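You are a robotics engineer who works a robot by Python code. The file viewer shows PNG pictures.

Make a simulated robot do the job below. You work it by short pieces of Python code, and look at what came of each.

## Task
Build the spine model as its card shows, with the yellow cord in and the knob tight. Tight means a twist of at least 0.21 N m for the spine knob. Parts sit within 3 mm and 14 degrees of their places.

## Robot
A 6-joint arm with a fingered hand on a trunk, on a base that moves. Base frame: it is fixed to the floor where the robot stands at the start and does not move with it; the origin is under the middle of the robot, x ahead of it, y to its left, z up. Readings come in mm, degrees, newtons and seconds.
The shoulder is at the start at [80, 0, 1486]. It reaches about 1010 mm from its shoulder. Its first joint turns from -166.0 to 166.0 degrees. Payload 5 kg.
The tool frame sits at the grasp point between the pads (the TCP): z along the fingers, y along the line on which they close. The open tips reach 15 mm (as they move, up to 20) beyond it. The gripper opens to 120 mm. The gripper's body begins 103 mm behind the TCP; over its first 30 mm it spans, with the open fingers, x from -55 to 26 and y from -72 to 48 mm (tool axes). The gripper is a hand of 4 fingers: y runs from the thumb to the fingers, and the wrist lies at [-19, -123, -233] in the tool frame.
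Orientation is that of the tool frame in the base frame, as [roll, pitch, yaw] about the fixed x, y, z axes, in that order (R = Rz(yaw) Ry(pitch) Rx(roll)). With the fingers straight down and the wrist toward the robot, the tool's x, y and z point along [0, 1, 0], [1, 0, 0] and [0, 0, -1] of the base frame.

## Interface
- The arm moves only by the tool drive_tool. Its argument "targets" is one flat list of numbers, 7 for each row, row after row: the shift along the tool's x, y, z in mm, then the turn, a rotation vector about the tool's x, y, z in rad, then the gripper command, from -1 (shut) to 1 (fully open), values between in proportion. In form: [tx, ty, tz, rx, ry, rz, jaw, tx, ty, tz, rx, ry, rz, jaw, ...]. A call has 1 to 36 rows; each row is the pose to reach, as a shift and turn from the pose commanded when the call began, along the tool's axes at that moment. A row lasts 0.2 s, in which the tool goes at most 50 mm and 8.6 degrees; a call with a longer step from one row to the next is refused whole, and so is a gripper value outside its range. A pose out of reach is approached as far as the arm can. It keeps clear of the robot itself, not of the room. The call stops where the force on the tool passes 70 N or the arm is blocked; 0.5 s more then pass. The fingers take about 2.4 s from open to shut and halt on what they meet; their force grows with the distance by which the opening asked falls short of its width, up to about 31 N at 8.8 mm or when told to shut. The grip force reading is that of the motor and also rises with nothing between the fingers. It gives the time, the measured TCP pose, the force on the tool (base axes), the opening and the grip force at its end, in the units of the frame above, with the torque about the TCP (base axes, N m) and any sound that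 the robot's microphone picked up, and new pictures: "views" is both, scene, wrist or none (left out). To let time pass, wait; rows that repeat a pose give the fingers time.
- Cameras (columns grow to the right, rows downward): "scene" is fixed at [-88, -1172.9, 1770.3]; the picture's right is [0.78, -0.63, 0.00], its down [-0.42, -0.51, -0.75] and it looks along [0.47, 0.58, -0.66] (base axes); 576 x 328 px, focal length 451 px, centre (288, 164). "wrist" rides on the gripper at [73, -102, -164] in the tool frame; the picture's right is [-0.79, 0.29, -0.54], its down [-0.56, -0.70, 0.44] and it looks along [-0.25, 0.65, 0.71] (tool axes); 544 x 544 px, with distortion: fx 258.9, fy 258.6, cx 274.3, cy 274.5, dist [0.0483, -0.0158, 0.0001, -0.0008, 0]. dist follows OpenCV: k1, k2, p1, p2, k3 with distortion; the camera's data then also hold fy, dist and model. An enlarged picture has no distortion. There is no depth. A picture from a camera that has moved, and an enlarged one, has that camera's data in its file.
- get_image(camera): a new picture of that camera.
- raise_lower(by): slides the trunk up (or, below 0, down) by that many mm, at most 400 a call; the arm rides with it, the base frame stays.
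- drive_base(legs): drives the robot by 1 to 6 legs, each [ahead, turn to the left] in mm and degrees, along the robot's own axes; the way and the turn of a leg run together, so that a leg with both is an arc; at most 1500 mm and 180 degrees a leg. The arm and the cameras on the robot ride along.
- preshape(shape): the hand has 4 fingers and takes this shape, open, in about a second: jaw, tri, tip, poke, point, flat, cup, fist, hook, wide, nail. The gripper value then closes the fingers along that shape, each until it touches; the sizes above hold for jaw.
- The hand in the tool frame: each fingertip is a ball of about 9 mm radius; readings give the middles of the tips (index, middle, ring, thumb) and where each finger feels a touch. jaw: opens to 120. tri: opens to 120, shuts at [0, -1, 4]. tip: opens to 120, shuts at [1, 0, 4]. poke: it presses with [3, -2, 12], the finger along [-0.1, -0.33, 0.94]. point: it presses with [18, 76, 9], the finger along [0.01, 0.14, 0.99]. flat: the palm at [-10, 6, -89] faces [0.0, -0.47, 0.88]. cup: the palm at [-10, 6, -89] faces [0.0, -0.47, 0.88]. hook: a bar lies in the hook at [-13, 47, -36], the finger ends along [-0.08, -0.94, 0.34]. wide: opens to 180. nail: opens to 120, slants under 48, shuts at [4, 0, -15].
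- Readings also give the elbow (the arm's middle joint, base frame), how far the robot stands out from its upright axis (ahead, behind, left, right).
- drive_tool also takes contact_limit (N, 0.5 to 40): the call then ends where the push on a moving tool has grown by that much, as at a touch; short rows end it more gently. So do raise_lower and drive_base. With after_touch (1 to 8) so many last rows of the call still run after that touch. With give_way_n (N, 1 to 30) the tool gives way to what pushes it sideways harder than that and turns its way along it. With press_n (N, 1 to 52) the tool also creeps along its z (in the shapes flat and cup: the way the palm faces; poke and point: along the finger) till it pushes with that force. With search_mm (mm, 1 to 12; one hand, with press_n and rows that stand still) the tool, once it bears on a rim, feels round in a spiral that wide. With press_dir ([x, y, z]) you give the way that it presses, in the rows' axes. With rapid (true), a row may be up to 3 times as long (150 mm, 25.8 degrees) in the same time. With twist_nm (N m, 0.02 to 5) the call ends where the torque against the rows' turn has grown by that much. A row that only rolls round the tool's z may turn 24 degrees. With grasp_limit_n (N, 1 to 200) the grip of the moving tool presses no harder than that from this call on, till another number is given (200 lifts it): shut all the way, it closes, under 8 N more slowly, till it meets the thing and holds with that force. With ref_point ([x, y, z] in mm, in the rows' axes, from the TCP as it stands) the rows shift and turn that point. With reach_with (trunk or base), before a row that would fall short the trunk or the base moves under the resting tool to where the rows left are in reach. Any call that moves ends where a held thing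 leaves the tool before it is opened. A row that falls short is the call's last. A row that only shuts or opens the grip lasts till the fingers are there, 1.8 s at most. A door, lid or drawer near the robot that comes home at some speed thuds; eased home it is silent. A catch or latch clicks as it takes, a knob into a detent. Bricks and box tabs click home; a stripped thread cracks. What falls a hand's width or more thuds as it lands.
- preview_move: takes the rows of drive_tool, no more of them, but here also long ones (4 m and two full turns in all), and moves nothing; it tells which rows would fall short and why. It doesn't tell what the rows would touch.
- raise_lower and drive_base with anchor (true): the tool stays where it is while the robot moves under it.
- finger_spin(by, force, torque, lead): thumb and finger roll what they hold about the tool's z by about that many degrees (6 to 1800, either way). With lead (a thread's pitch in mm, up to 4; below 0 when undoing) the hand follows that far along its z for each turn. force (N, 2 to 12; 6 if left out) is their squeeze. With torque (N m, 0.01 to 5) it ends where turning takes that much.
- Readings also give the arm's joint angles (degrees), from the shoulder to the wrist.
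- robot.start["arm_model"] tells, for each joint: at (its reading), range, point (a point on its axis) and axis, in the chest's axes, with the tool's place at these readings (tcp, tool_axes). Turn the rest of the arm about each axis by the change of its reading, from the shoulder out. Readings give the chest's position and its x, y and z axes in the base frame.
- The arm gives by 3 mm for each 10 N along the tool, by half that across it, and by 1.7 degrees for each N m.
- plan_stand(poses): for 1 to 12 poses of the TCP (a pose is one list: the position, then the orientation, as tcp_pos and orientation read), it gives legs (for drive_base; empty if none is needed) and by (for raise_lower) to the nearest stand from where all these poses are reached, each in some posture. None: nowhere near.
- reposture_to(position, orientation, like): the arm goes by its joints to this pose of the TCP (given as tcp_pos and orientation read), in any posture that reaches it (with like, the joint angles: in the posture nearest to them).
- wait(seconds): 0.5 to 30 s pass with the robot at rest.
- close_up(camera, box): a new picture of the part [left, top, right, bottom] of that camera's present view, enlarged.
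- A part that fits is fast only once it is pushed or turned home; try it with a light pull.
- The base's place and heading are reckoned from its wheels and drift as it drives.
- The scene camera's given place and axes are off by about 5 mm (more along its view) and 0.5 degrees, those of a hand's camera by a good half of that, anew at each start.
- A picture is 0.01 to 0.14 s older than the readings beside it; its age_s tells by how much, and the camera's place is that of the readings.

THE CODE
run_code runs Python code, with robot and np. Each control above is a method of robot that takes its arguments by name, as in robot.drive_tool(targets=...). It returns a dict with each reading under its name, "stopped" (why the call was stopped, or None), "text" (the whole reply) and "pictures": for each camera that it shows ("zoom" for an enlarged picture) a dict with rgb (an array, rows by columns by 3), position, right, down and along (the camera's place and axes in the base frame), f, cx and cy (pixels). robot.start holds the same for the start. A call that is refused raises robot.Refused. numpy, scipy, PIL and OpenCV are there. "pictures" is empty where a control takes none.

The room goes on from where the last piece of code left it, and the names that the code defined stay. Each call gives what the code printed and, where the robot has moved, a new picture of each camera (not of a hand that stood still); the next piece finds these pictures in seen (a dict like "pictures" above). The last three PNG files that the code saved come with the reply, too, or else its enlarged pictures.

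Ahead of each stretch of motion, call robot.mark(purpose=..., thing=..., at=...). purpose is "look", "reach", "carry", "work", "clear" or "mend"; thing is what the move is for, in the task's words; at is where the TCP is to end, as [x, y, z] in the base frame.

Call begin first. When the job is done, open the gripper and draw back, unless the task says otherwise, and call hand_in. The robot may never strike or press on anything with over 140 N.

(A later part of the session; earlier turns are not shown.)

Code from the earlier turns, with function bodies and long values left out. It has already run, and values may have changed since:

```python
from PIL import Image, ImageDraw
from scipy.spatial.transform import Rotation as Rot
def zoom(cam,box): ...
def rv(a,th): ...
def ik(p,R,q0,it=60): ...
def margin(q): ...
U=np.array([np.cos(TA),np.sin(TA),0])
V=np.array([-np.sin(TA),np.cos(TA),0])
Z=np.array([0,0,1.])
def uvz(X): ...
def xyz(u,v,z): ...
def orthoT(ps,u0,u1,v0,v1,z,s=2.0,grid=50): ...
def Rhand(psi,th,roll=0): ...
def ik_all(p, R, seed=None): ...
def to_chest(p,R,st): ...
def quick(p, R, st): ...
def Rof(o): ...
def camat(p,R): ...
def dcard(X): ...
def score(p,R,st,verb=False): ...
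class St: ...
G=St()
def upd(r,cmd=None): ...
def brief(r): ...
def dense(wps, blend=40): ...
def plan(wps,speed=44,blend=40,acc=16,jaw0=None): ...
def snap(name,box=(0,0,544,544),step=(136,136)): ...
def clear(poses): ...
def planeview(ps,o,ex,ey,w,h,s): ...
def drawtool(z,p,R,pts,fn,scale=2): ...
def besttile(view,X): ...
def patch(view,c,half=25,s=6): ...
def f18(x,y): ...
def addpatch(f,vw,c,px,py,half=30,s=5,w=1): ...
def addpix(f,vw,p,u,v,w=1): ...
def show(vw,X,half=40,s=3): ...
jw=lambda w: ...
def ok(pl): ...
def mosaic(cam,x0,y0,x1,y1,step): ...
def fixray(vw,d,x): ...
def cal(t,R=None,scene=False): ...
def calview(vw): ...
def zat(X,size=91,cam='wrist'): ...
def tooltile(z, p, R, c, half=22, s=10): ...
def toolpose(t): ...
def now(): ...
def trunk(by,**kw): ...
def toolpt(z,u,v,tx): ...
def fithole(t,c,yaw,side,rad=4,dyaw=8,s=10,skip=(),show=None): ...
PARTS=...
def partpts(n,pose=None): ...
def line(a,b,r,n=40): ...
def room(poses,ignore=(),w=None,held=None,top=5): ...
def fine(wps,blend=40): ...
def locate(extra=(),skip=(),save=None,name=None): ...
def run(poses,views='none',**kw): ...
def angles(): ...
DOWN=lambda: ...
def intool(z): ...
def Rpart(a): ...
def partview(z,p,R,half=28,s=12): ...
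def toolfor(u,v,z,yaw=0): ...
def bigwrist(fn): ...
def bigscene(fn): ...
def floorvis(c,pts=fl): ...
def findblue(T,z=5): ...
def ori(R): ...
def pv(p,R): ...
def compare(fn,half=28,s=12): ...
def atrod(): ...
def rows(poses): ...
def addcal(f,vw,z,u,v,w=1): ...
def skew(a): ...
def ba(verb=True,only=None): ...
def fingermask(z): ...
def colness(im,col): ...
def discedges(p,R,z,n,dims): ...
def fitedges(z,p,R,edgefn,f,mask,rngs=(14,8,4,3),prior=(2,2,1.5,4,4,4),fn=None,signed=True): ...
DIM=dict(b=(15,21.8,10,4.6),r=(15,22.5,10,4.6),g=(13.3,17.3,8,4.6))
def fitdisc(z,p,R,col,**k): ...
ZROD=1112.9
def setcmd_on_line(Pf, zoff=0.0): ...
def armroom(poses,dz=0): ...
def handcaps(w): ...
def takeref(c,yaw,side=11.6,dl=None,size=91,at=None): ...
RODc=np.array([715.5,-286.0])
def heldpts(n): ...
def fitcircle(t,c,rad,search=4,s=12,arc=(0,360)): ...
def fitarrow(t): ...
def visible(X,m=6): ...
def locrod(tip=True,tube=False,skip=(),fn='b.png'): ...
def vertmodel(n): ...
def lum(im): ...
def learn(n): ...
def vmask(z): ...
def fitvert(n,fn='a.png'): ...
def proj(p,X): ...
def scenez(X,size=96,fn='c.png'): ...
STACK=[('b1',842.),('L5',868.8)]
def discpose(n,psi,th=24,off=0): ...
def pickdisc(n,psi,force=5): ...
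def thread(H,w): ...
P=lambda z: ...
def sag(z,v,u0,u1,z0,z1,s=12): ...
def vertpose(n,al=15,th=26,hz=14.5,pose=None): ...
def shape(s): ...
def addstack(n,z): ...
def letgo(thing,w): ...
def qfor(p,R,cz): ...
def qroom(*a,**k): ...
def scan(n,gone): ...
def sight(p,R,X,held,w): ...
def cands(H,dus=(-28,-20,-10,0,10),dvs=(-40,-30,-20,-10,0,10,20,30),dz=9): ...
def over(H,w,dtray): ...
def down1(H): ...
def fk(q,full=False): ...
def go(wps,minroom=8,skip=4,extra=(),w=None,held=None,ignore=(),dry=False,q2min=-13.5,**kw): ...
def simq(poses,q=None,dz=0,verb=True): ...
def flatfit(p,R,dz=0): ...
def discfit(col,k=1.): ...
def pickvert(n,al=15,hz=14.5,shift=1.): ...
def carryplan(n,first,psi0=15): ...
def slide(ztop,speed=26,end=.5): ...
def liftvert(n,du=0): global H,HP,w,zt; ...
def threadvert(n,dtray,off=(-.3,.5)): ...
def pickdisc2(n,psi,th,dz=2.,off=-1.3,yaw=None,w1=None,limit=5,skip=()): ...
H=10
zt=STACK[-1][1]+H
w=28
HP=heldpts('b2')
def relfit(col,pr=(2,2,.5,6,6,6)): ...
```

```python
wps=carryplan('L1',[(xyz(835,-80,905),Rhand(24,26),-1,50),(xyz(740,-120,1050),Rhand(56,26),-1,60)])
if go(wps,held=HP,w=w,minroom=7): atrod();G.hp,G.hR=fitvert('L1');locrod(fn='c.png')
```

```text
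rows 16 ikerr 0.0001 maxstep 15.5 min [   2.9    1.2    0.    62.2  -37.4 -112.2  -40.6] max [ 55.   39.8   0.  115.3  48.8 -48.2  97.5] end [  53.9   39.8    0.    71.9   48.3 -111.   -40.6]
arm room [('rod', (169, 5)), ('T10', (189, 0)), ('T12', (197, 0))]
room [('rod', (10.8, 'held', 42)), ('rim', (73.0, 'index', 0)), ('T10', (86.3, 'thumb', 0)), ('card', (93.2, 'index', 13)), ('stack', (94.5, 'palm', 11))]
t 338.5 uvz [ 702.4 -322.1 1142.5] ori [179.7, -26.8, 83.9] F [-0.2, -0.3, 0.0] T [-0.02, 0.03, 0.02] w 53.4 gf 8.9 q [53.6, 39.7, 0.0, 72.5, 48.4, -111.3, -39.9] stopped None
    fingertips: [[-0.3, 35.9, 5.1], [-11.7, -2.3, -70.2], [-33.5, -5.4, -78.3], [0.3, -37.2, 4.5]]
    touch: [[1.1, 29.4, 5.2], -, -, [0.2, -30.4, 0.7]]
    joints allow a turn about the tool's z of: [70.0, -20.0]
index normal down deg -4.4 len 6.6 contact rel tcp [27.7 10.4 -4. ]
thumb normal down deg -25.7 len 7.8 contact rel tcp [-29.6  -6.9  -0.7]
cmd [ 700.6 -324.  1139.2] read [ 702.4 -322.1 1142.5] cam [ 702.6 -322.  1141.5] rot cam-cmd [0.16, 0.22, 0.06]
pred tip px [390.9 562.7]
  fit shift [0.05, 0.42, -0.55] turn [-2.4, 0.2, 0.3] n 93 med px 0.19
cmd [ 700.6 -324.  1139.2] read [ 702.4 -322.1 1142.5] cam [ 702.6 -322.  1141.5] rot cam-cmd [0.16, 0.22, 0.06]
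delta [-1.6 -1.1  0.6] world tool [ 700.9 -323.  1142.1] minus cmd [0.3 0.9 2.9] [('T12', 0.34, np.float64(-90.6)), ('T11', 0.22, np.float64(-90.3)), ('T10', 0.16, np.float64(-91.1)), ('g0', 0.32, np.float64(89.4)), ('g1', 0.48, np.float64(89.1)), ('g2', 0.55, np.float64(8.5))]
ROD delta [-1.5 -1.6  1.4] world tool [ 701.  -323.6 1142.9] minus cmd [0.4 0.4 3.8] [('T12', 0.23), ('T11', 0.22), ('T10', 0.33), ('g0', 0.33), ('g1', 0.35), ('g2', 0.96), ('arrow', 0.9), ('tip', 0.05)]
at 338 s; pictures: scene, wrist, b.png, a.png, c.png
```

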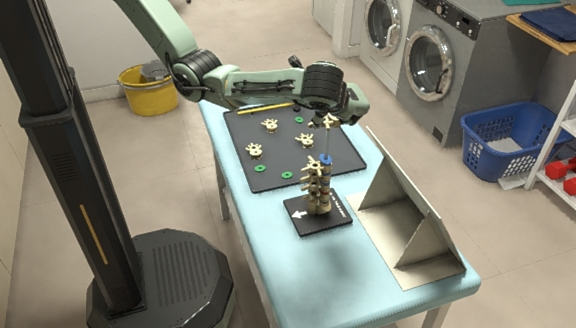

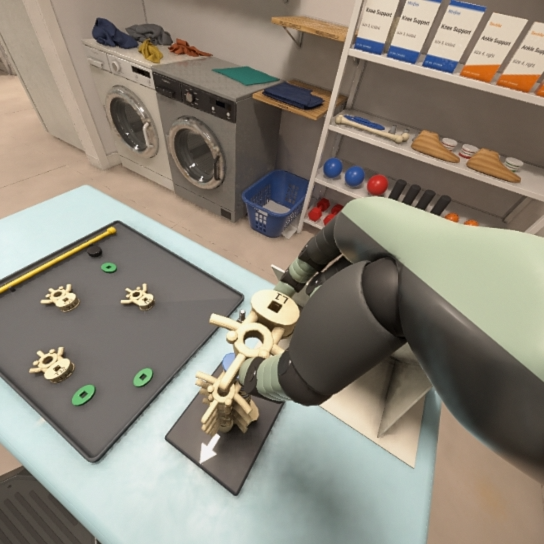

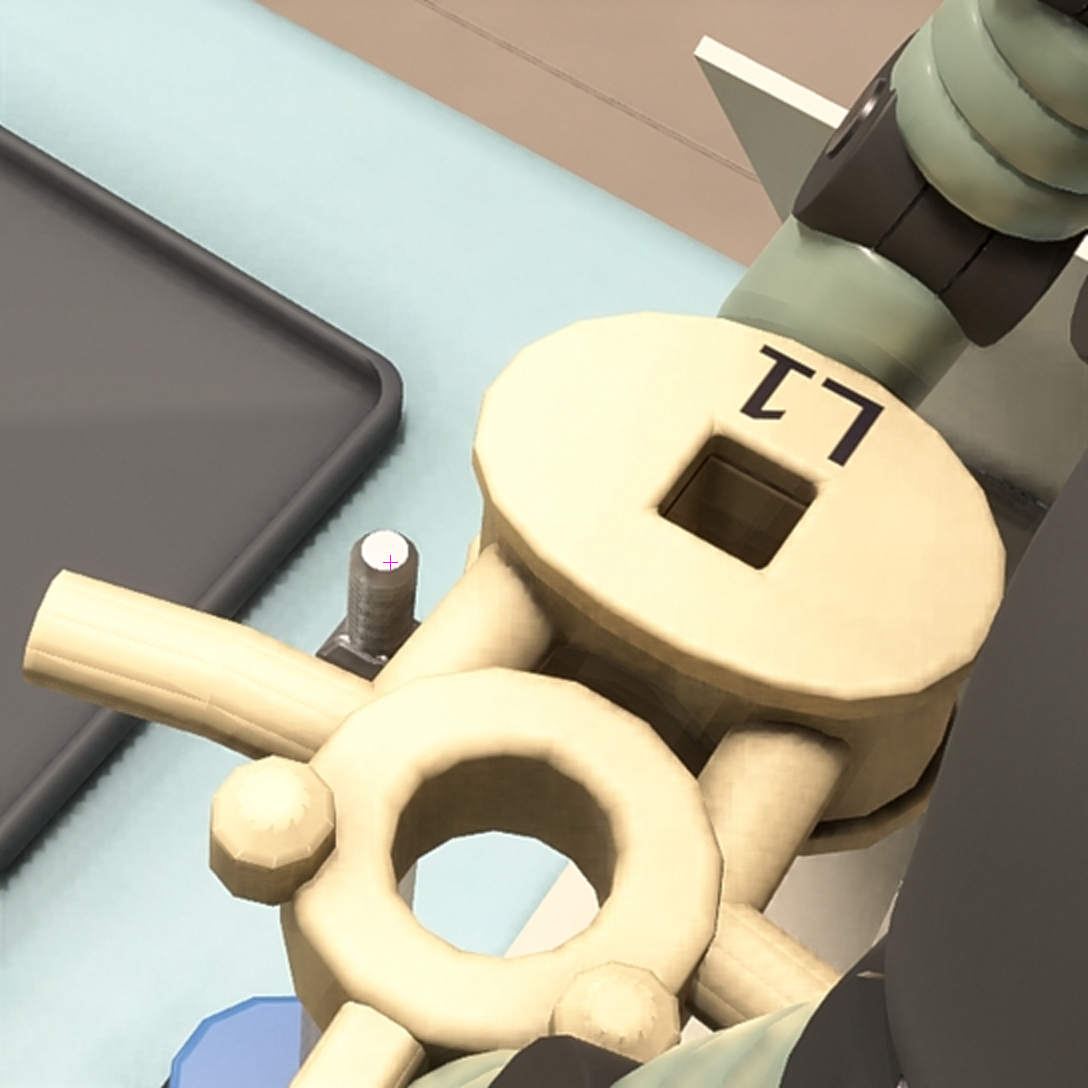

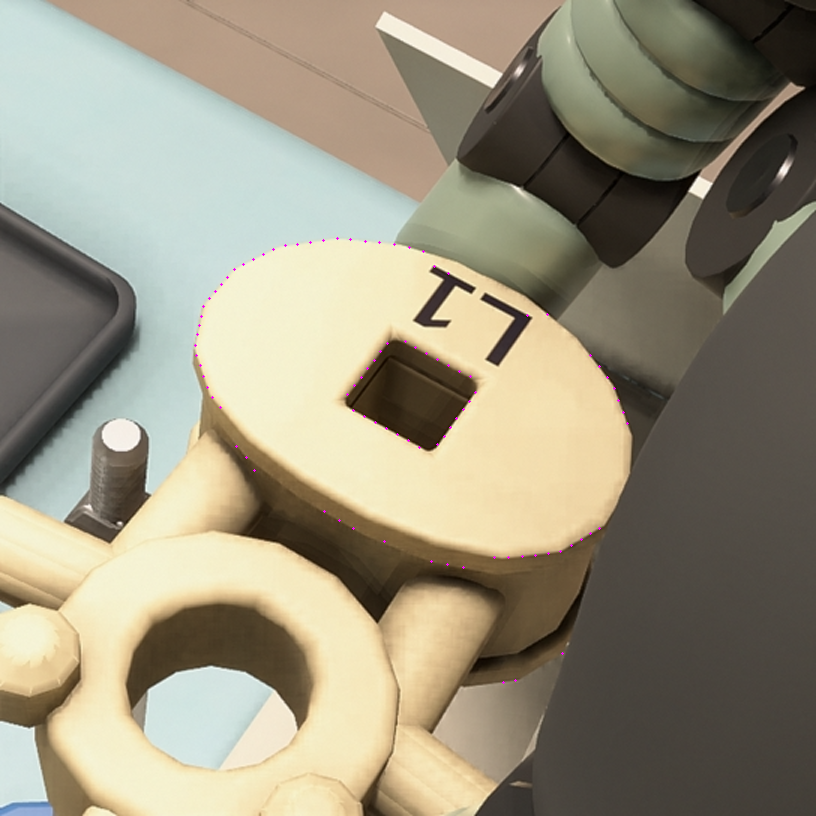

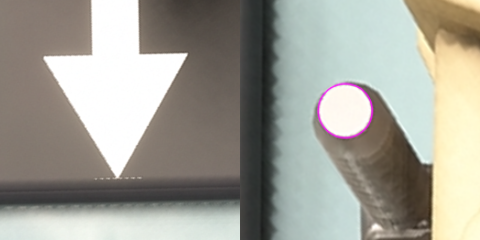

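```python
if threadvert('L1',(.1,-.5,.8)):
    F=uvz(np.array(G.r['contact_force']))
    if np.hypot(*F[:2])<4:
        G.cmd=(G.wp.copy(),G.cmd[1]);G.off=np.array([.3,0.])+.2*F[:2];slide(zt,end=1.);scenez(xyz(*RODc,zt-25),64,'c.png')
```

```text
tilt of hand 28.1
room [('stack', (0.4, 'index', 0))]
too near
off by False
at 338 s; pictures: none, as the robot has not moved
```

```python
def over(H,w,dtray):
    G.cmd=(G.wp.copy(),G.cmd[1]);print('tilt of hand',round(np.degrees(np.arcsin(P(1000)[1][2,0])),1))
    if room([P(zt+5),P((zt+1120)/2)],w=w,top=2)<2: print('too near');return False
    pl=plan([(*P(ZROD+H+8),8),P(ZROD+H+3.5)],speed=14,acc=7)
    if not ok(pl+[P(zt)]): return False
    run(pl);locate();G.wp=G.wp+dtray
    b=G.wp+G.tR@(G.hp+G.hR@np.array([0,0,-H]));e=uvz(b)-np.array([*RODc,ZROD]);print('hole bottom minus tip',e,'part rot',uvz(np.degrees(Rot.from_matrix(G.tR@G.hR@Rpart(0).T).as_rotvec())))
    return e
if threadvert('L1',(.1,-.5,.8)):
    F=uvz(np.array(G.r['contact_force']))
    if np.hypot(*F[:2])<4:
        G.cmd=(G.wp.copy(),G.cmd[1]);G.off=np.array([.3,0.])+.2*F[:2];slide(zt,end=1.);scenez(xyz(*RODc,zt-25),64,'c.png')
```

```text
tilt of hand 28.1
room [('rod', (7.4, 'index', 1)), ('stack', (11.3, 'index', 0))]
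t 339.6 uvz [ 701.4 -290.6 1131. ] ori [179.3, -28.0, 83.9] F [-0.3, 1.2, -0.8] T [-0.02, 0.01, -0.01] w 53.4 gf 8.8 q [52.1, 35.7, 0.0, 77.4, 49.6, -111.2, -37.0] stopped None
    fingertips: [[-0.3, 35.9, 5.1], [-11.7, -2.3, -70.2], [-33.5, -5.4, -78.3], [0.3, -37.2, 4.5]]
    touch: [[1.0, 29.5, 4.9], -, -, [0.1, -29.3, 1.1]]
    joints allow a turn about the tool's z of: [70.0, -20.0]
cmd [ 701.1 -292.6 1133.9] read [ 701.4 -290.6 1131. ] cam [ 702.6 -290.5 1131.3] rot cam-cmd [-0.08, 0.24, 0.18]
delta [-1.4 -1.5 -0.1] world tool [ 701.2 -292.  1131.2] minus cmd [ 0.   0.6 -2.8] [('T12', 0.3, np.float64(-90.6)), ('T11', 0.1, np.float64(-91.8)), ('T10', 0.27, np.float64(-90.8)), ('g0', 0.31, np.float64(89.4)), ('g1', 0.43, np.float64(90.0)), ('g2', 0.56, np.float64(8.6))]
hole bottom minus tip [-0.3  0.6  1.5] part rot [-0.1  0.2  0.2]
t 342.1 uvz [ 700.5 -292.2 1079.8] ori [179.0, -28.1, 84.1] F [1.0, -1.7, 0.6] T [-0.04, -0.07, 0.01] w 53.4 gf 9.2 q [52.3, 33.9, 0.0, 71.8, 47.8, -106.5, -43.0] stopped None
    fingertips: [[-0.3, 35.9, 5.1], [-11.7, -2.3, -70.2], [-33.5, -5.4, -78.3], [0.3, -37.2, 4.5]]
    touch: [[-0.5, 30.2, 4.8], -, -, [-0.1, -30.0, 1.9]]
    joints allow a turn about the tool's z of: [90.0, -40.0]
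index normal down deg -0.8 len 5.7 contact rel tcp [28.9  9.1 -4. ]
thumb normal down deg -16.8 len 7.7 contact rel tcp [-29.3  -6.4  -2.2]
cmd [ 701.3 -292.6 1082.4] read [ 700.5 -292.2 1079.8] cam [ 699.9 -292.1 1080.4] rot cam-cmd [-0.06, 0.22, 0.15]
  fit shift [0.27, 0.3, -0.24] turn [-2.8, 0.0, 1.2] n 87 med px 0.24
cmd [ 701.3 -292.6 1082.4] read [ 700.5 -292.2 1079.8] cam [ 699.9 -292.1 1080.4] rot cam-cmd [-0.06, 0.22, 0.15]
delta [-0.  -0.7  0.3] world tool [ 699.9 -292.9 1080.7] minus cmd [-1.4 -0.2 -1.7] [('T12', 0.27, np.float64(-90.6)), ('T11', 0.09, np.float64(-92.3)), ('T10', 0.25, np.float64(-90.8)), ('g0', 0.31, np.float64(89.2)), ('g1', 0.44, np.float64(90.0)), ('g2', 0.61, np.float64(8.8))]
ROD delta [ 0.1 -0.5  0.1] world tool [ 700.  -292.6 1080.6] minus cmd [-1.3  0.  -1.9] [('T12', 0.08), ('T11', 0.1), ('T10', 0.13), ('g0', 0.5), ('g1', 0.58), ('g2', 0.66), ('arrow', 0.36), ('tip', 0.02)]
ideal [ 701.4 -293.1 1082.4] force uv [ 1.5 -1.2  0.6]
rows 8 ikerr 0.0001 maxstep 3.8 min [  52.4   33.5    0.    59.1   46.  -105.5  -52.5] max [ 52.5  33.9   0.   70.5  47.8 -97.5 -44. ] end [ 52.4  33.7   0.   59.1  46.  -97.5 -52.5]
t 344.1 uvz [ 702.2 -293.1 1002.8] ori [179.1, -28.1, 83.7] F [-0.6, 0.7, 3.3] T [0.01, -0.05, 0.0] w 52.5 gf 8.4 q [52.3, 33.6, 0.0, 59.2, 46.0, -97.4, -52.3] stopped None
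    fingertips: [[-0.7, 34.5, 5.2], [-11.7, -2.3, -70.2], [-33.5, -5.4, -78.3], [0.8, -38.0, 3.7]]
    touch: [[1.6, 28.6, 5.4], -, -, [-0.4, -31.1, 0.4]]
    joints allow a turn about the tool's z of: [130.0, -20.0]
index normal down deg -7.5 len 6.3 contact rel tcp [26.9 10.6 -3.6]
thumb normal down deg -18.4 len 7.7 contact rel tcp [-30.2  -7.5  -1. ]
cmd [ 702.  -293.3 1002.7] read [ 702.2 -293.1 1002.8] cam [ 702.7 -293.1 1003.3] rot cam-cmd [0.01, 0.18, -0.03]
top [ 716.8 -286.  1008.9] aim 1007.3000000000001
at 344 s; pictures: scene, wrist, b.png, a.png, c.png
```

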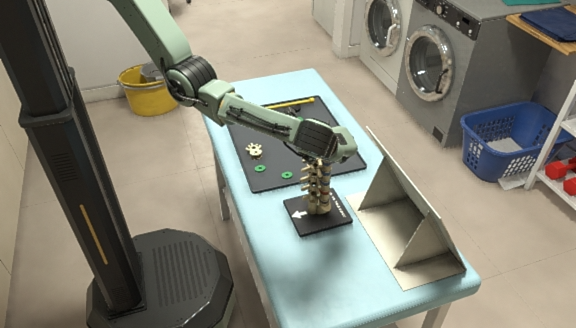

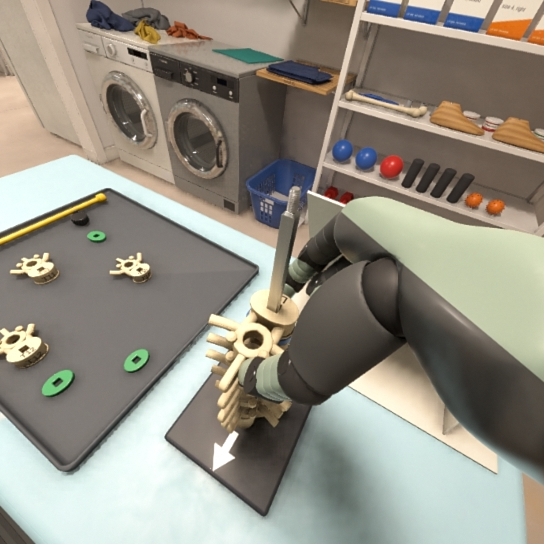

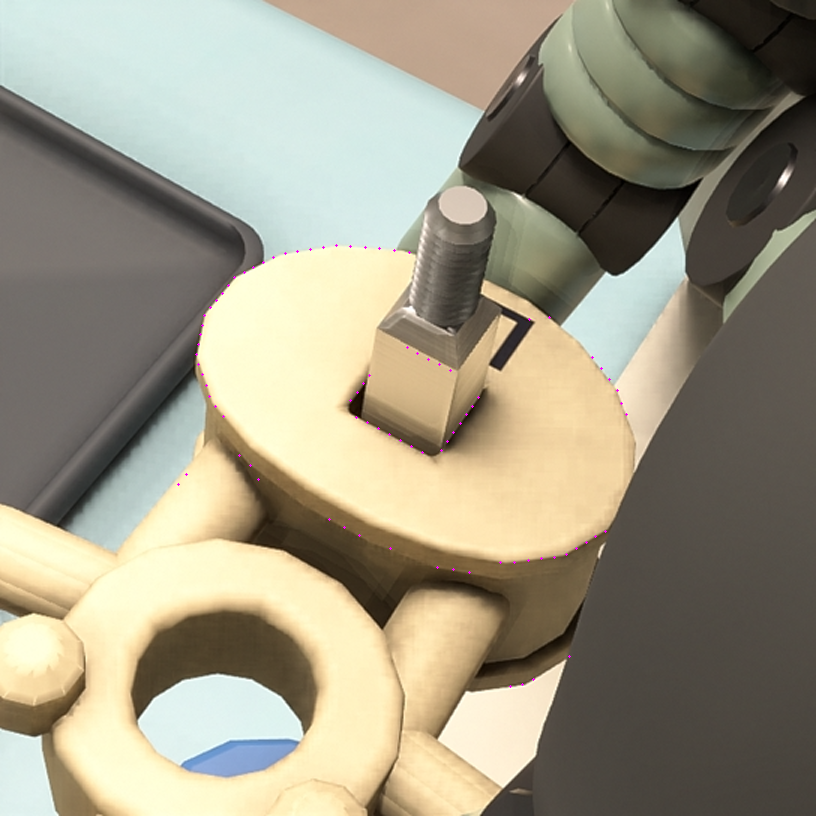

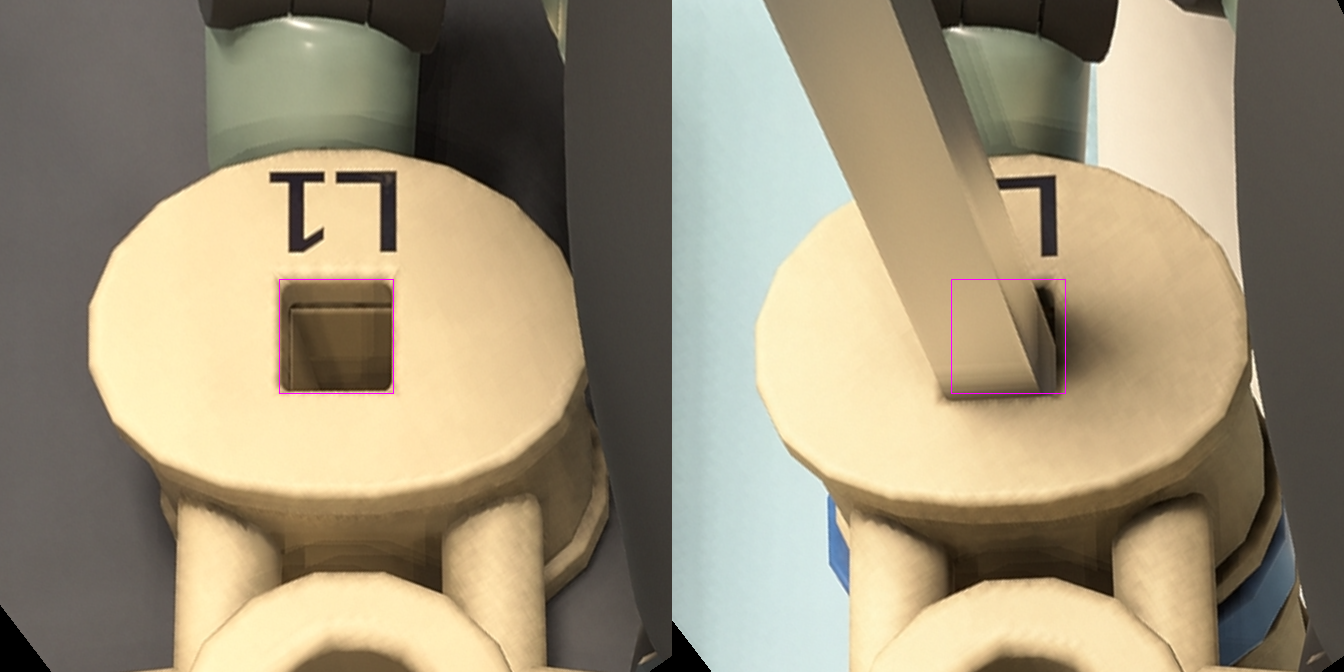

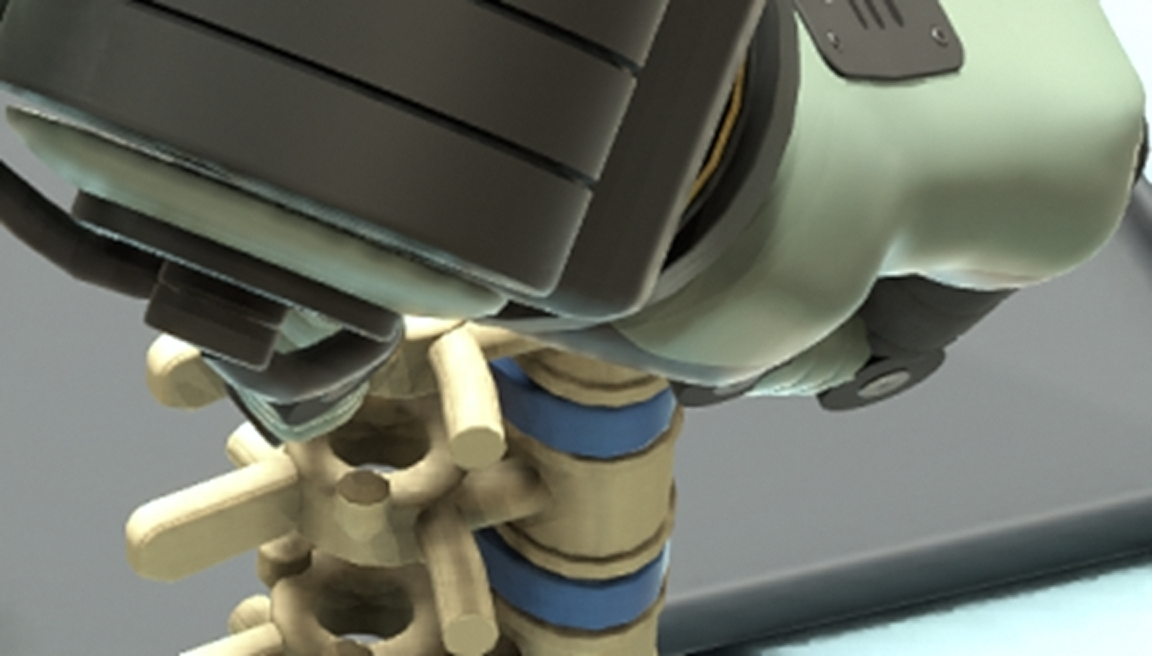

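```python
robot.mark(purpose='clear',thing='vertebra L1',at=list(G.cmd[0]-V*55+Z*30))
shape('nail');addstack('L1',1008.4);pa,Ra=G.cmd
PARTS['g2']=(*PARTS['g2'][:3],8.);print(PARTS['g2'])
pg,Rg=discpose('g2',97,22);print(qfor(pg,Rg,G.cp[2]));room([(pg,Rg,jw(38))],ignore=('g2',),top=3)
wps=[(pa-V*52+Z*28-U*10,Rhand(98,26),1,25),(xyz(612,-335,1042),Rhand(82,24),jw(90),45),(xyz(622,-195,1030),Rhand(78,23),jw(60),50),(xyz(765,50,900),Rhand(90,22),jw(42),80),(pg+Z*44-U*8-V*14,Rg,jw(39),18),(pg+Z*23,Rg,jw(39))]
robot.mark(purpose='reach',thing='green disc',at=list(pg))
if go(wps,minroom=10):
    locate(extra=('g2',),save='a.png');T=np.array(G.r['fingertips']);print([uvz(G.wp+G.tR@T[k])-np.array(PARTS['g2'][:3]) for k in(0,3)]);scenez(xyz(*RODc,985),64)
```

```text
(np.float64(805.1445908517754), np.float64(169.65183081658404), np.float64(784.8249047018334), 8.0)
[ -3.1  17.9   0.   46.6  39.1 -32.8 -24.1]
room [('T11', (27.2, 'thumb', 0)), ('knob', (40.0, 'index', 0)), ('T10', (41.4, 'ring', 0))]
rows 20 ikerr 0.0001 maxstep 13.9 min [ -3.1  -0.9   0.   54.8  29.2 -99.4 -52.1] max [ 61.4  35.2   0.  110.1  45.7 -37.3 -12.5] end [ -3.1  15.4   0.   54.8  34.2 -37.3 -18.1]
arm room [('rod', (140, 11)), ('stack', (150, 12)), ('T11', (153, 19))]
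room [('stack', (19.1, 'index', 14)), ('g2', (19.9, 'index', 60)), ('rod', (29.9, 'index', 14)), ('T11', (33.9, 'thumb', 60)), ('knob', (43.3, 'index', 60))]
t 351.7 uvz [806.  174.6 795.4] ori [-179.9, -21.8, 76.6] F [1.0, 0.3, 0.2] T [0.03, 0.01, 0.01] w 39.6 gf 0.0 q [-3.6, 15.2, 0.0, 55.4, 33.3, -37.4, -16.9] stopped None
    fingertips: [[3.9, 29.5, -14.0], [-11.6, -4.4, -56.4], [-33.0, -7.8, -65.9], [2.4, -30.3, -17.0]]
    joints allow a turn about the tool's z of: [90.0, -30.0]
cmd [805.  172.8 795.3] read [806.  174.6 795.4] cam [806.5 174.2 797.2] rot cam-cmd [-0.21, 0.12, -0.02]
delta [ 0.5 -1.4 -1. ] world tool [806.9 172.8 796.2] minus cmd [2.  0.  0.8] [('T10', 0.1, np.float64(-90.0)), ('g2', 0.13, np.float64(8.3))]
[array([31.3,  5.2, 25.7]), array([-27.7,  -4.6,  28.1])]
at 352 s; pictures: scene, wrist, a.png, c.png
```

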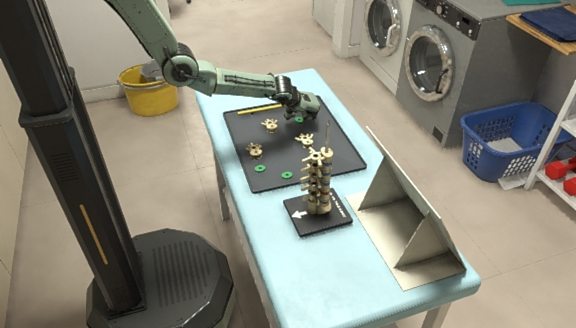

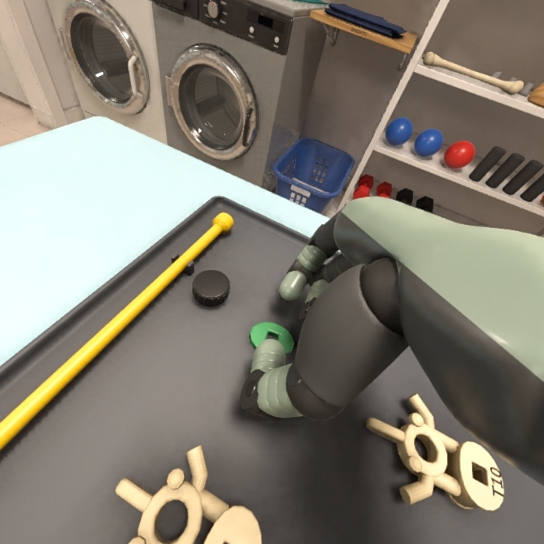

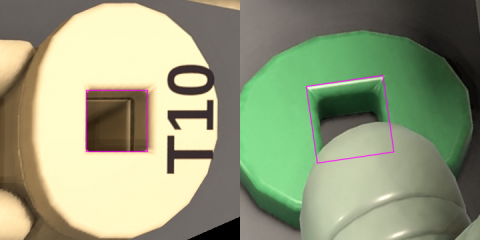

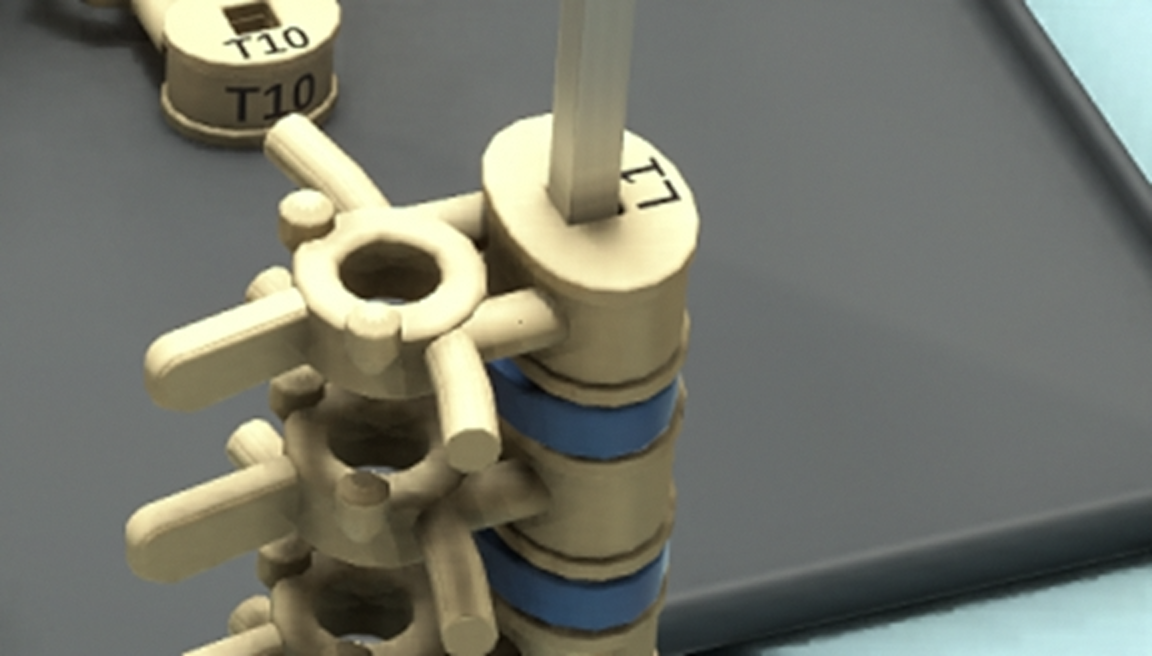

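```python
def liftdisc(n,du=0):
    global H,w,zt,HP
    H=DIM[n[0]][2];zt=STACK[-1][1]+H;w=G.r['width']+4;robot.mark(purpose='carry',thing={'g':'green','b':'blue'}[n[0]]+' disc',at=list(toolfor(*RODc,zt)[0]))
    pa,Ra=G.cmd;run([(pa+Z*h+U*k*du,Ra,-1) for h,k in((5,0),(13,0),(21,2),(29,6),(35,10))]);angles();compare('b.png');discfit(n[0]);HP=heldpts(n)
pickdisc2('g2',97,22,dz=.7,off=-2.,yaw=8.,w1=36)
if 16<G.r['width']<26 and G.r['contact_force'][2]<6: liftdisc('g2');cands(H,dus=(-40,-30,-20,-10,0),dvs=(-20,-10,0,10,20),dz=11)
```

```text
t 352.9 uvz [804.2 176.2 769.9] ori [-179.9, -21.9, 76.6] F [0.0, 1.2, 2.1] T [0.02, 0.07, 0.02] w 35.7 gf 0.0 q [-3.7, 17.6, 0.0, 47.0, 38.3, -32.5, -22.9] stopped None
    fingertips: [[2.9, 26.5, -15.4], [-12.3, -4.2, -54.6], [-33.0, -7.8, -65.9], [3.4, -28.1, -15.7]]
    touch: [[-3.4, 20.5, -7.0], -, -, [-2.0, -25.4, -5.7]]
    joints allow a turn about the tool's z of: [0.0, -20.0]
cmd [804.7 174.8 773. ] read [804.2 176.2 769.9] cam [802.5 176.1 770.3] rot cam-cmd [-0.12, 0.23, -0.06]
delta [ 1.8 -2.   1.1] world tool [804.3 174.1 771.4] minus cmd [-0.4 -0.6 -1.7] [('g2', 0.12, np.float64(8.1))]
tips [array([25.9,  4.7,  9.2]), array([-28.3,  -1.6,   9.9])]
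err [0.4 0.6 1.7]
t 354.0 uvz [803.4 175.8 771.1] ori [-179.9, -21.8, 76.6] F [0.2, 0.4, 0.2] T [0.0, 0.01, -0.01] w 24.7 gf 4.1 q [-3.7, 17.4, 0.0, 47.5, 37.9, -32.7, -22.5] stopped None
    mean force: [-0.12, -0.01, 0.28]
    fingertips: [[4.4, 19.6, -14.1], [-10.8, -4.5, -58.0], [-33.1, -8.2, -66.7], [1.6, -24.1, -16.7]]
    touch: [[2.2, 12.2, -12.9], -, -, [0.2, -16.1, -14.7]]
    joints allow a turn about the tool's z of: [0.0, -20.0]
index normal down deg 14.2 len 7.8 contact rel tcp [12.5 -1.3 12.8]
thumb normal down deg 16.6 len 8.4 contact rel tcp [-15.3  -7.2  13.7]
cmd [804.7 174.8 774.4] read [803.4 175.8 771.1] cam [803.2 175.5 772.1] rot cam-cmd [-0.2, 0.12, 0.02]
delta [0. 0. 0.] world tool [803.2 175.5 772.1] minus cmd [-1.5  0.7 -2.3] []
ref [803.2 171.2 784.8] 8.3
in tool [  0.8  -0.5 -13.4]
tips over tray [9.3, 10.8]
t 355.5 uvz [803.9 175.7 807.2] ori [-179.9, -21.8, 76.5] F [-0.2, -0.2, -1.0] T [-0.02, 0.01, 0.0] w 22.4 gf 3.6 q [-3.7, 14.0, 0.0, 59.3, 31.4, -39.6, -14.4] stopped None
    fingertips: [[4.4, 19.6, -14.1], [-11.4, -4.1, -65.3], [-33.1, -6.5, -73.8], [2.9, -22.4, -16.1]]
    touch: [[1.1, 12.6, -10.6], -, -, [0.0, -15.3, -11.6]]
    joints allow a turn about the tool's z of: [100.0, -40.0]
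index normal down deg 31.7 len 8.5 contact rel tcp [12.9 -1.4 10.2]
thumb normal down deg 36.3 len 8.9 contact rel tcp [-14.7  -6.1  10.8]
cmd [803.2 175.5 807.1] read [803.9 175.7 807.2] cam [802.7 175.7 807.6] rot cam-cmd [-0.18, 0.1, -0.03]
  fit shift [-0.13, -0.04, 0.0] turn [0.0, -0.0, -3.9] n 78 med px 1.28
  fit shift [-3.81, 1.04, 7.03] turn [-3.8, -0.1, -0.1] n 83 med px 0.31
in hand [  4.5  -4.3 -19.5] turn [-3.8 -0.1 -0.1]
at 355 s; pictures: scene, wrist, b.png, a.png
```

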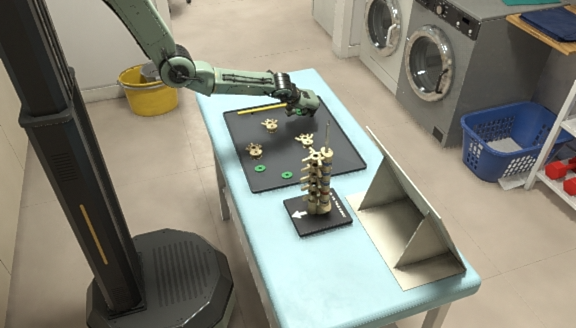

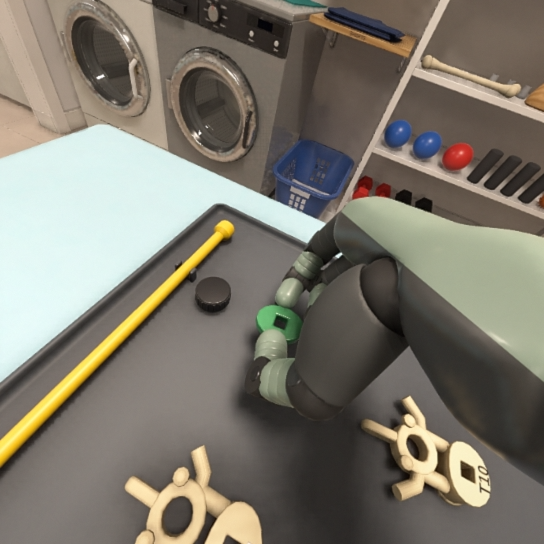

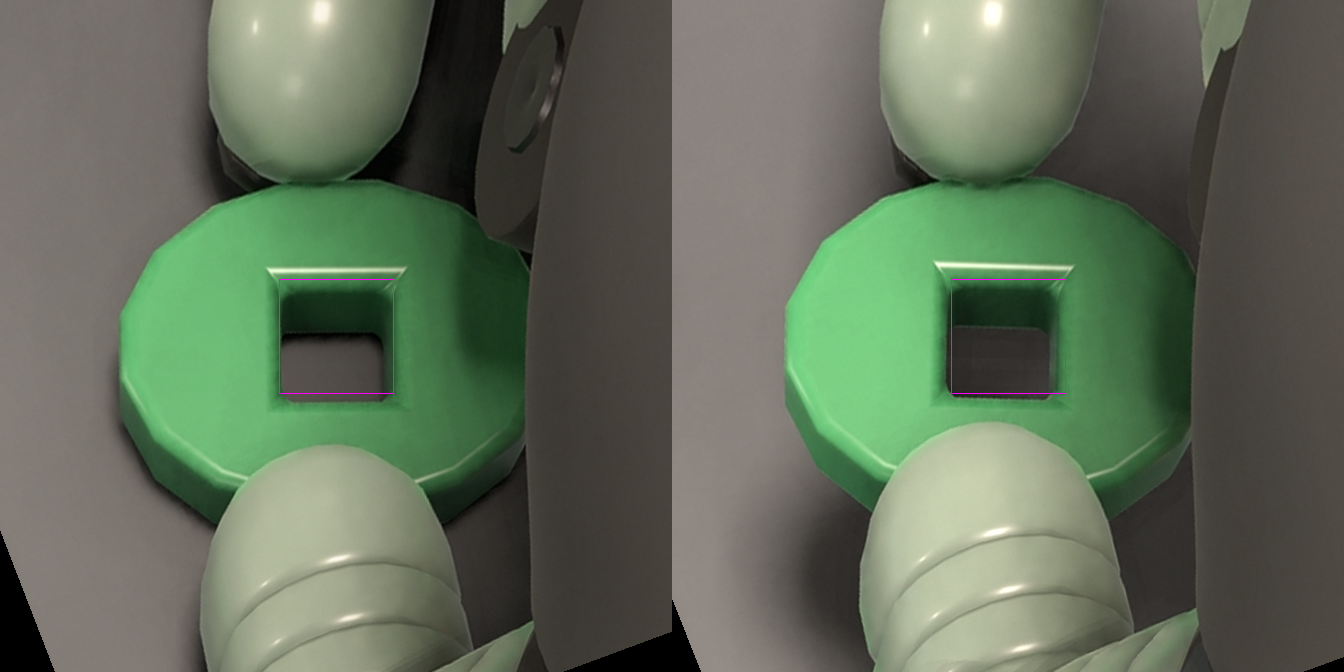

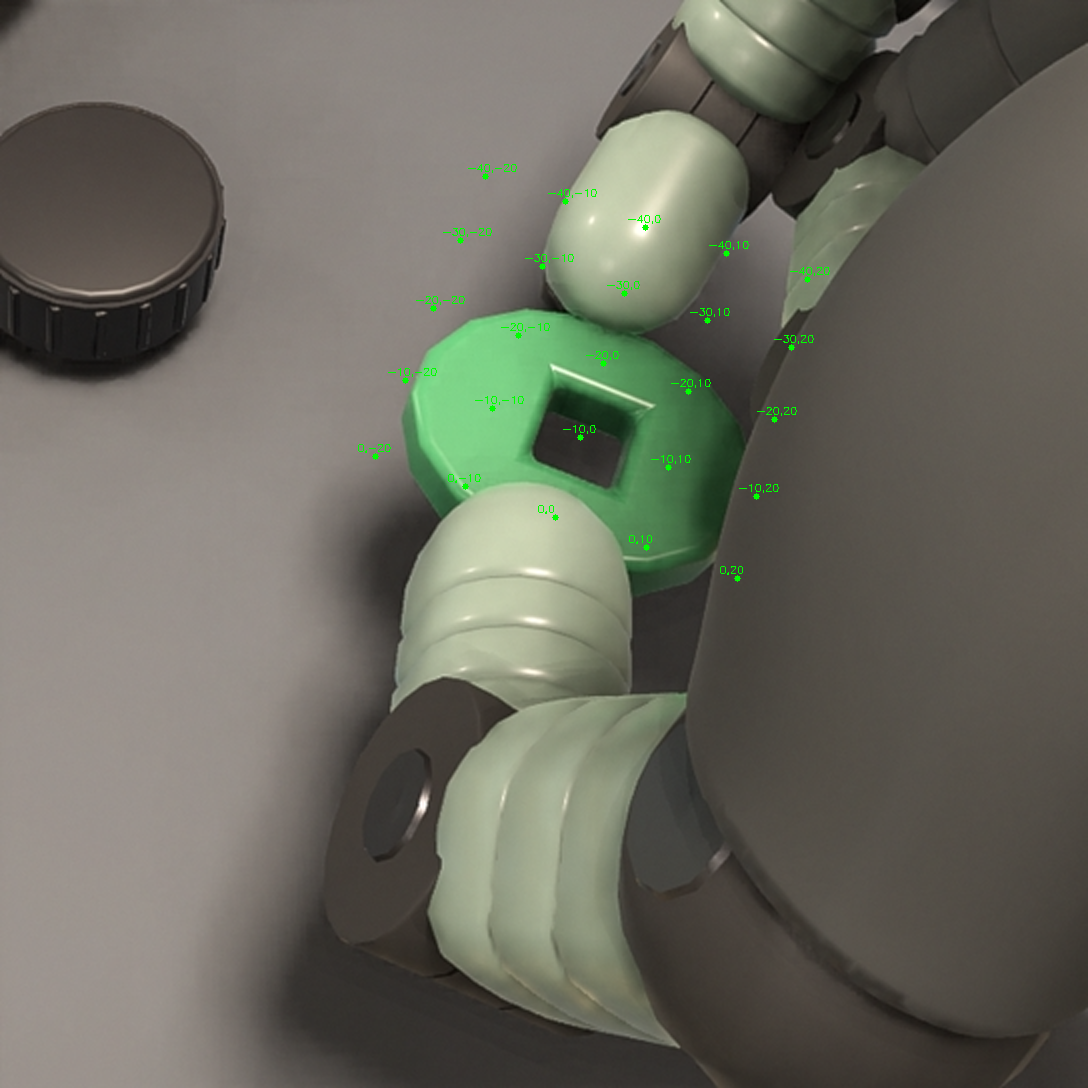

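```python
import io,contextlib,re
res=[]
for sa in(13.3,13.6,13.9,14.2):
  for sl in(17.6,18,18.4,18.8):
    for hh in(7.5,8):
        DIM['g']=(sa,sl,hh,4.6);b=io.StringIO()
        with contextlib.redirect_stdout(b): fitdisc(G.ref['z'],G.ref['p'],G.ref['R'],'g',prior=(2,2,.02,.05,.05,4))
        res.append((float(b.getvalue().split('med px')[1]),sa,sl,hh,b.getvalue().strip()))
res.sort();print(*res[:5],sep='\n')
DIM['g']=(*res[0][1:4],4.6);G.ref.pop('fit');G.hp,G.hR=G.ref['p'].copy(),G.ref['R'].copy();compare('b.png');discfit('g');Image.fromarray(G.im).save('a.png')
```

```text
(0.3, 13.9, 18, 8, 'fit shift [-0.25, 0.0, 0.0] turn [-0.0, -0.0, 0.1] n 79 med px 0.3')
(0.3, 13.9, 18.8, 8, 'fit shift [-0.29, -0.68, 0.0] turn [-0.0, 0.0, -0.4] n 76 med px 0.3')
(0.42, 14.2, 18.8, 7.5, 'fit shift [-0.29, -0.68, -0.0] turn [-0.0, 0.0, 0.5] n 75 med px 0.42')
(0.44, 14.2, 18, 7.5, 'fit shift [-0.29, 0.01, 0.0] turn [-0.0, 0.0, 0.5] n 79 med px 0.44')
(0.46, 13.9, 18.8, 7.5, 'fit shift [-0.27, -0.64, -0.0] turn [-0.0, 0.0, 0.2] n 79 med px 0.46')
cmd [803.2 175.5 807.1] read [803.9 175.7 807.2] cam [802.7 175.7 807.6] rot cam-cmd [-0.18, 0.1, -0.03]
  fit shift [-0.25, 0.0, 0.0] turn [-0.0, -0.0, 0.1] n 79 med px 0.3
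  fit shift [0.48, 0.56, -0.02] turn [-1.0, -1.1, -1.9] n 82 med px 0.46
in hand [  1.3  -0.1 -13.2] turn [-1.  -1.1 -1.9]
at 355 s; pictures: b.png, a.png
```

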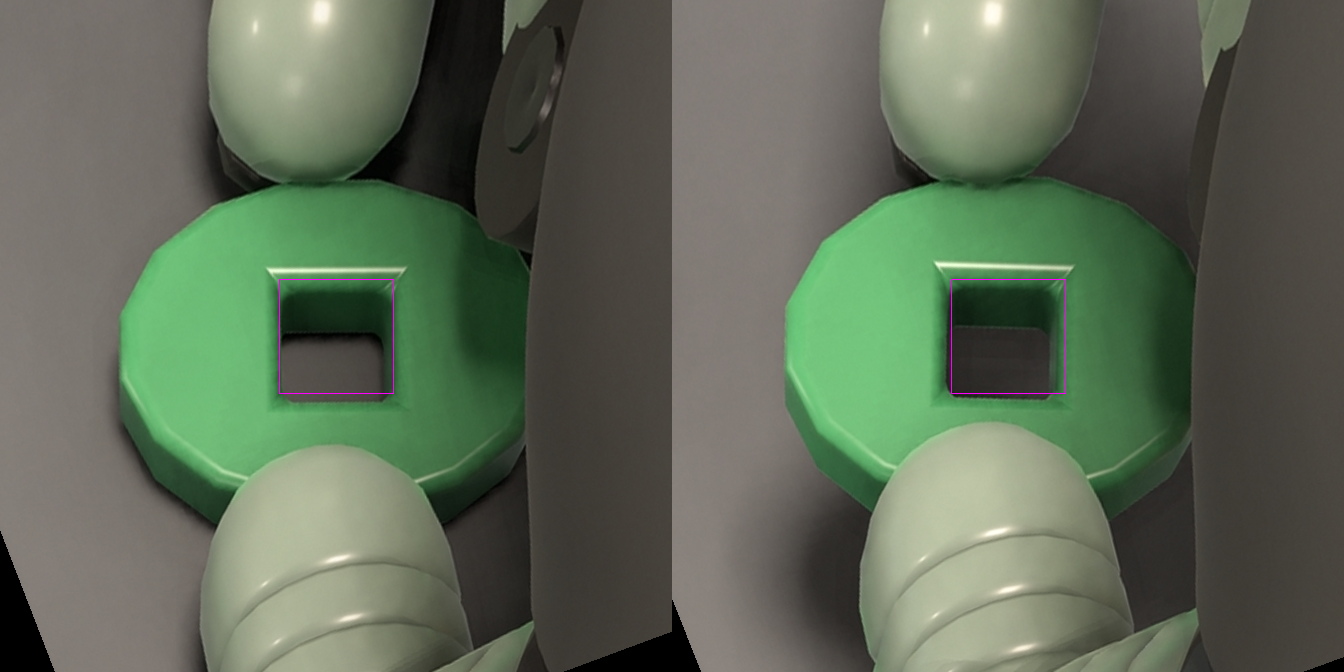

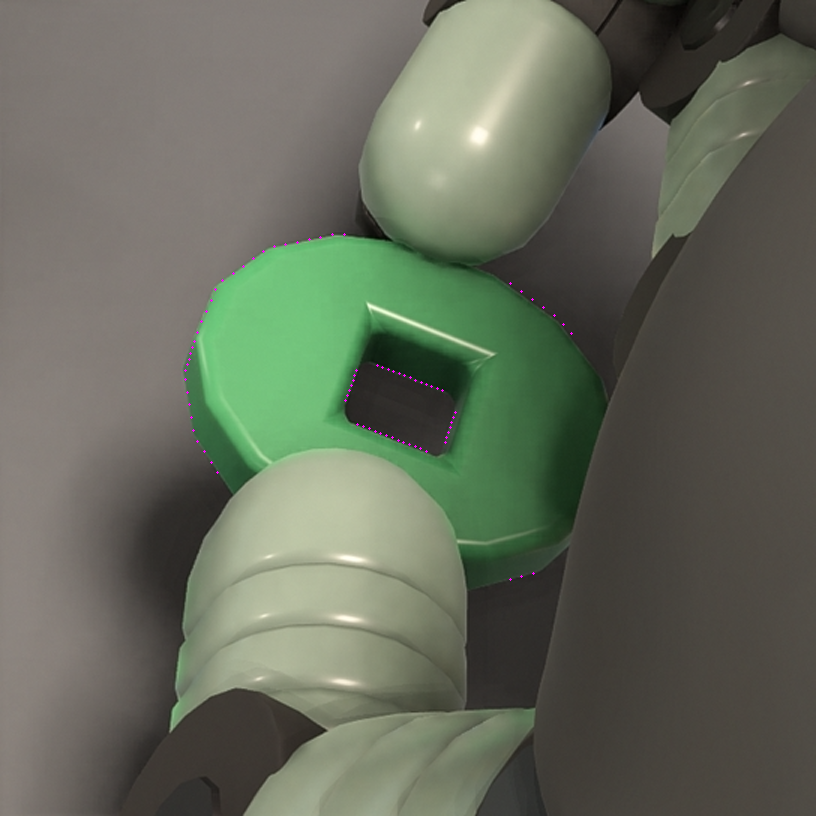

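```python
HP=heldpts('g2');pv_,Rv=toolfor(RODc[0]-9.5,RODc[1]-.5,ZROD+H+11.5);print(uvz(pv_))
wps=[(xyz(790,140,880),Rhand(94,22),-1,50),(xyz(700,-110,1100),Rhand(86,22),-1,70),(xyz(668,-262,1128),Rhand(88,22),-1,28),(pv_,Rv,-1)]
if go(wps,held=HP,w=w,minroom=8,speed=40,acc=9): atrod();discfit('g',1.);locrod(fn='c.png')
```

```text
[ 705.7 -282.6 1119.7]
rows 19 ikerr 0.0 maxstep 7.7 min [  -3.     3.     0.    62.2   26.  -106.8  -26.9] max [ 52.   28.5   0.  115.   43.  -41.3  -6.8] end [  50.8   28.5    0.    90.6   42.4 -105.   -26.9]
arm room [('rod', (165, 8)), ('T11', (172, 0)), ('T12', (174, 0))]
room [('rod', (10.4, 'held', 49)), ('T11', (58.0, 'thumb', 0)), ('knob', (66.4, 'held', 0)), ('T10', (71.6, 'ring', 0)), ('cord', (97.7, 'held', 0))]
t 359.7 uvz [ 706.1 -281.2 1123.6] ori [-178.3, -22.8, 69.6] F [0.5, -0.1, 0.2] T [-0.05, 0.02, 0.01] w 19.9 gf 3.4 q [50.4, 28.6, 0.0, 91.2, 42.1, -105.4, -26.2] stopped None
    fingertips: [[4.4, 19.0, -14.2], [-11.4, -3.4, -67.2], [-33.6, -6.3, -74.7], [2.9, -22.4, -16.1]]
    touch: [[1.2, 12.7, -9.0], -, -, [-0.2, -15.1, -10.8]]
    joints allow a turn about the tool's z of: [70.0, -40.0]
index normal down deg 41.9 len 8.8 contact rel tcp [13.  -2.3  8.4]
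thumb normal down deg 41.2 len 9.5 contact rel tcp [-14.8  -4.5  10.3]
cmd [ 705.7 -282.6 1119.7] read [ 706.1 -281.2 1123.6] cam [ 706.7 -282.3 1124.3] rot cam-cmd [-0.11, 0.35, -0.18]
pred tip px [518.3 570.3]
  fit shift [0.86, 0.11, -2.21] turn [0.0, 0.3, 1.6] n 83 med px 0.38
in hand [  0.6   0.8 -11.1] turn [-1.  -0.8 -0.3]
cmd [ 705.7 -282.6 1119.7] read [ 706.1 -281.2 1123.6] cam [ 706.7 -282.3 1124.3] rot cam-cmd [-0.11, 0.35, -0.18]
delta [-0.4 -0.5 -0.7] world tool [ 706.3 -282.8 1123.5] minus cmd [ 0.5 -0.2  3.8] [('T12', 0.15, np.float64(-90.0)), ('T10', 0.27, np.float64(-90.7)), ('g0', 0.8, np.float64(89.3)), ('g1', 0.25, np.float64(89.3))]
ROD delta [-0.4 -0.5 -0.8] world tool [ 706.3 -282.8 1123.5] minus cmd [ 0.6 -0.2  3.7] [('T12', 0.16), ('T10', 0.29), ('g0', 0.82), ('g1', 0.22), ('arrow', 0.23), ('tip', 0.01)]
at 360 s; pictures: scene, wrist, a.png, b.png, c.png
```

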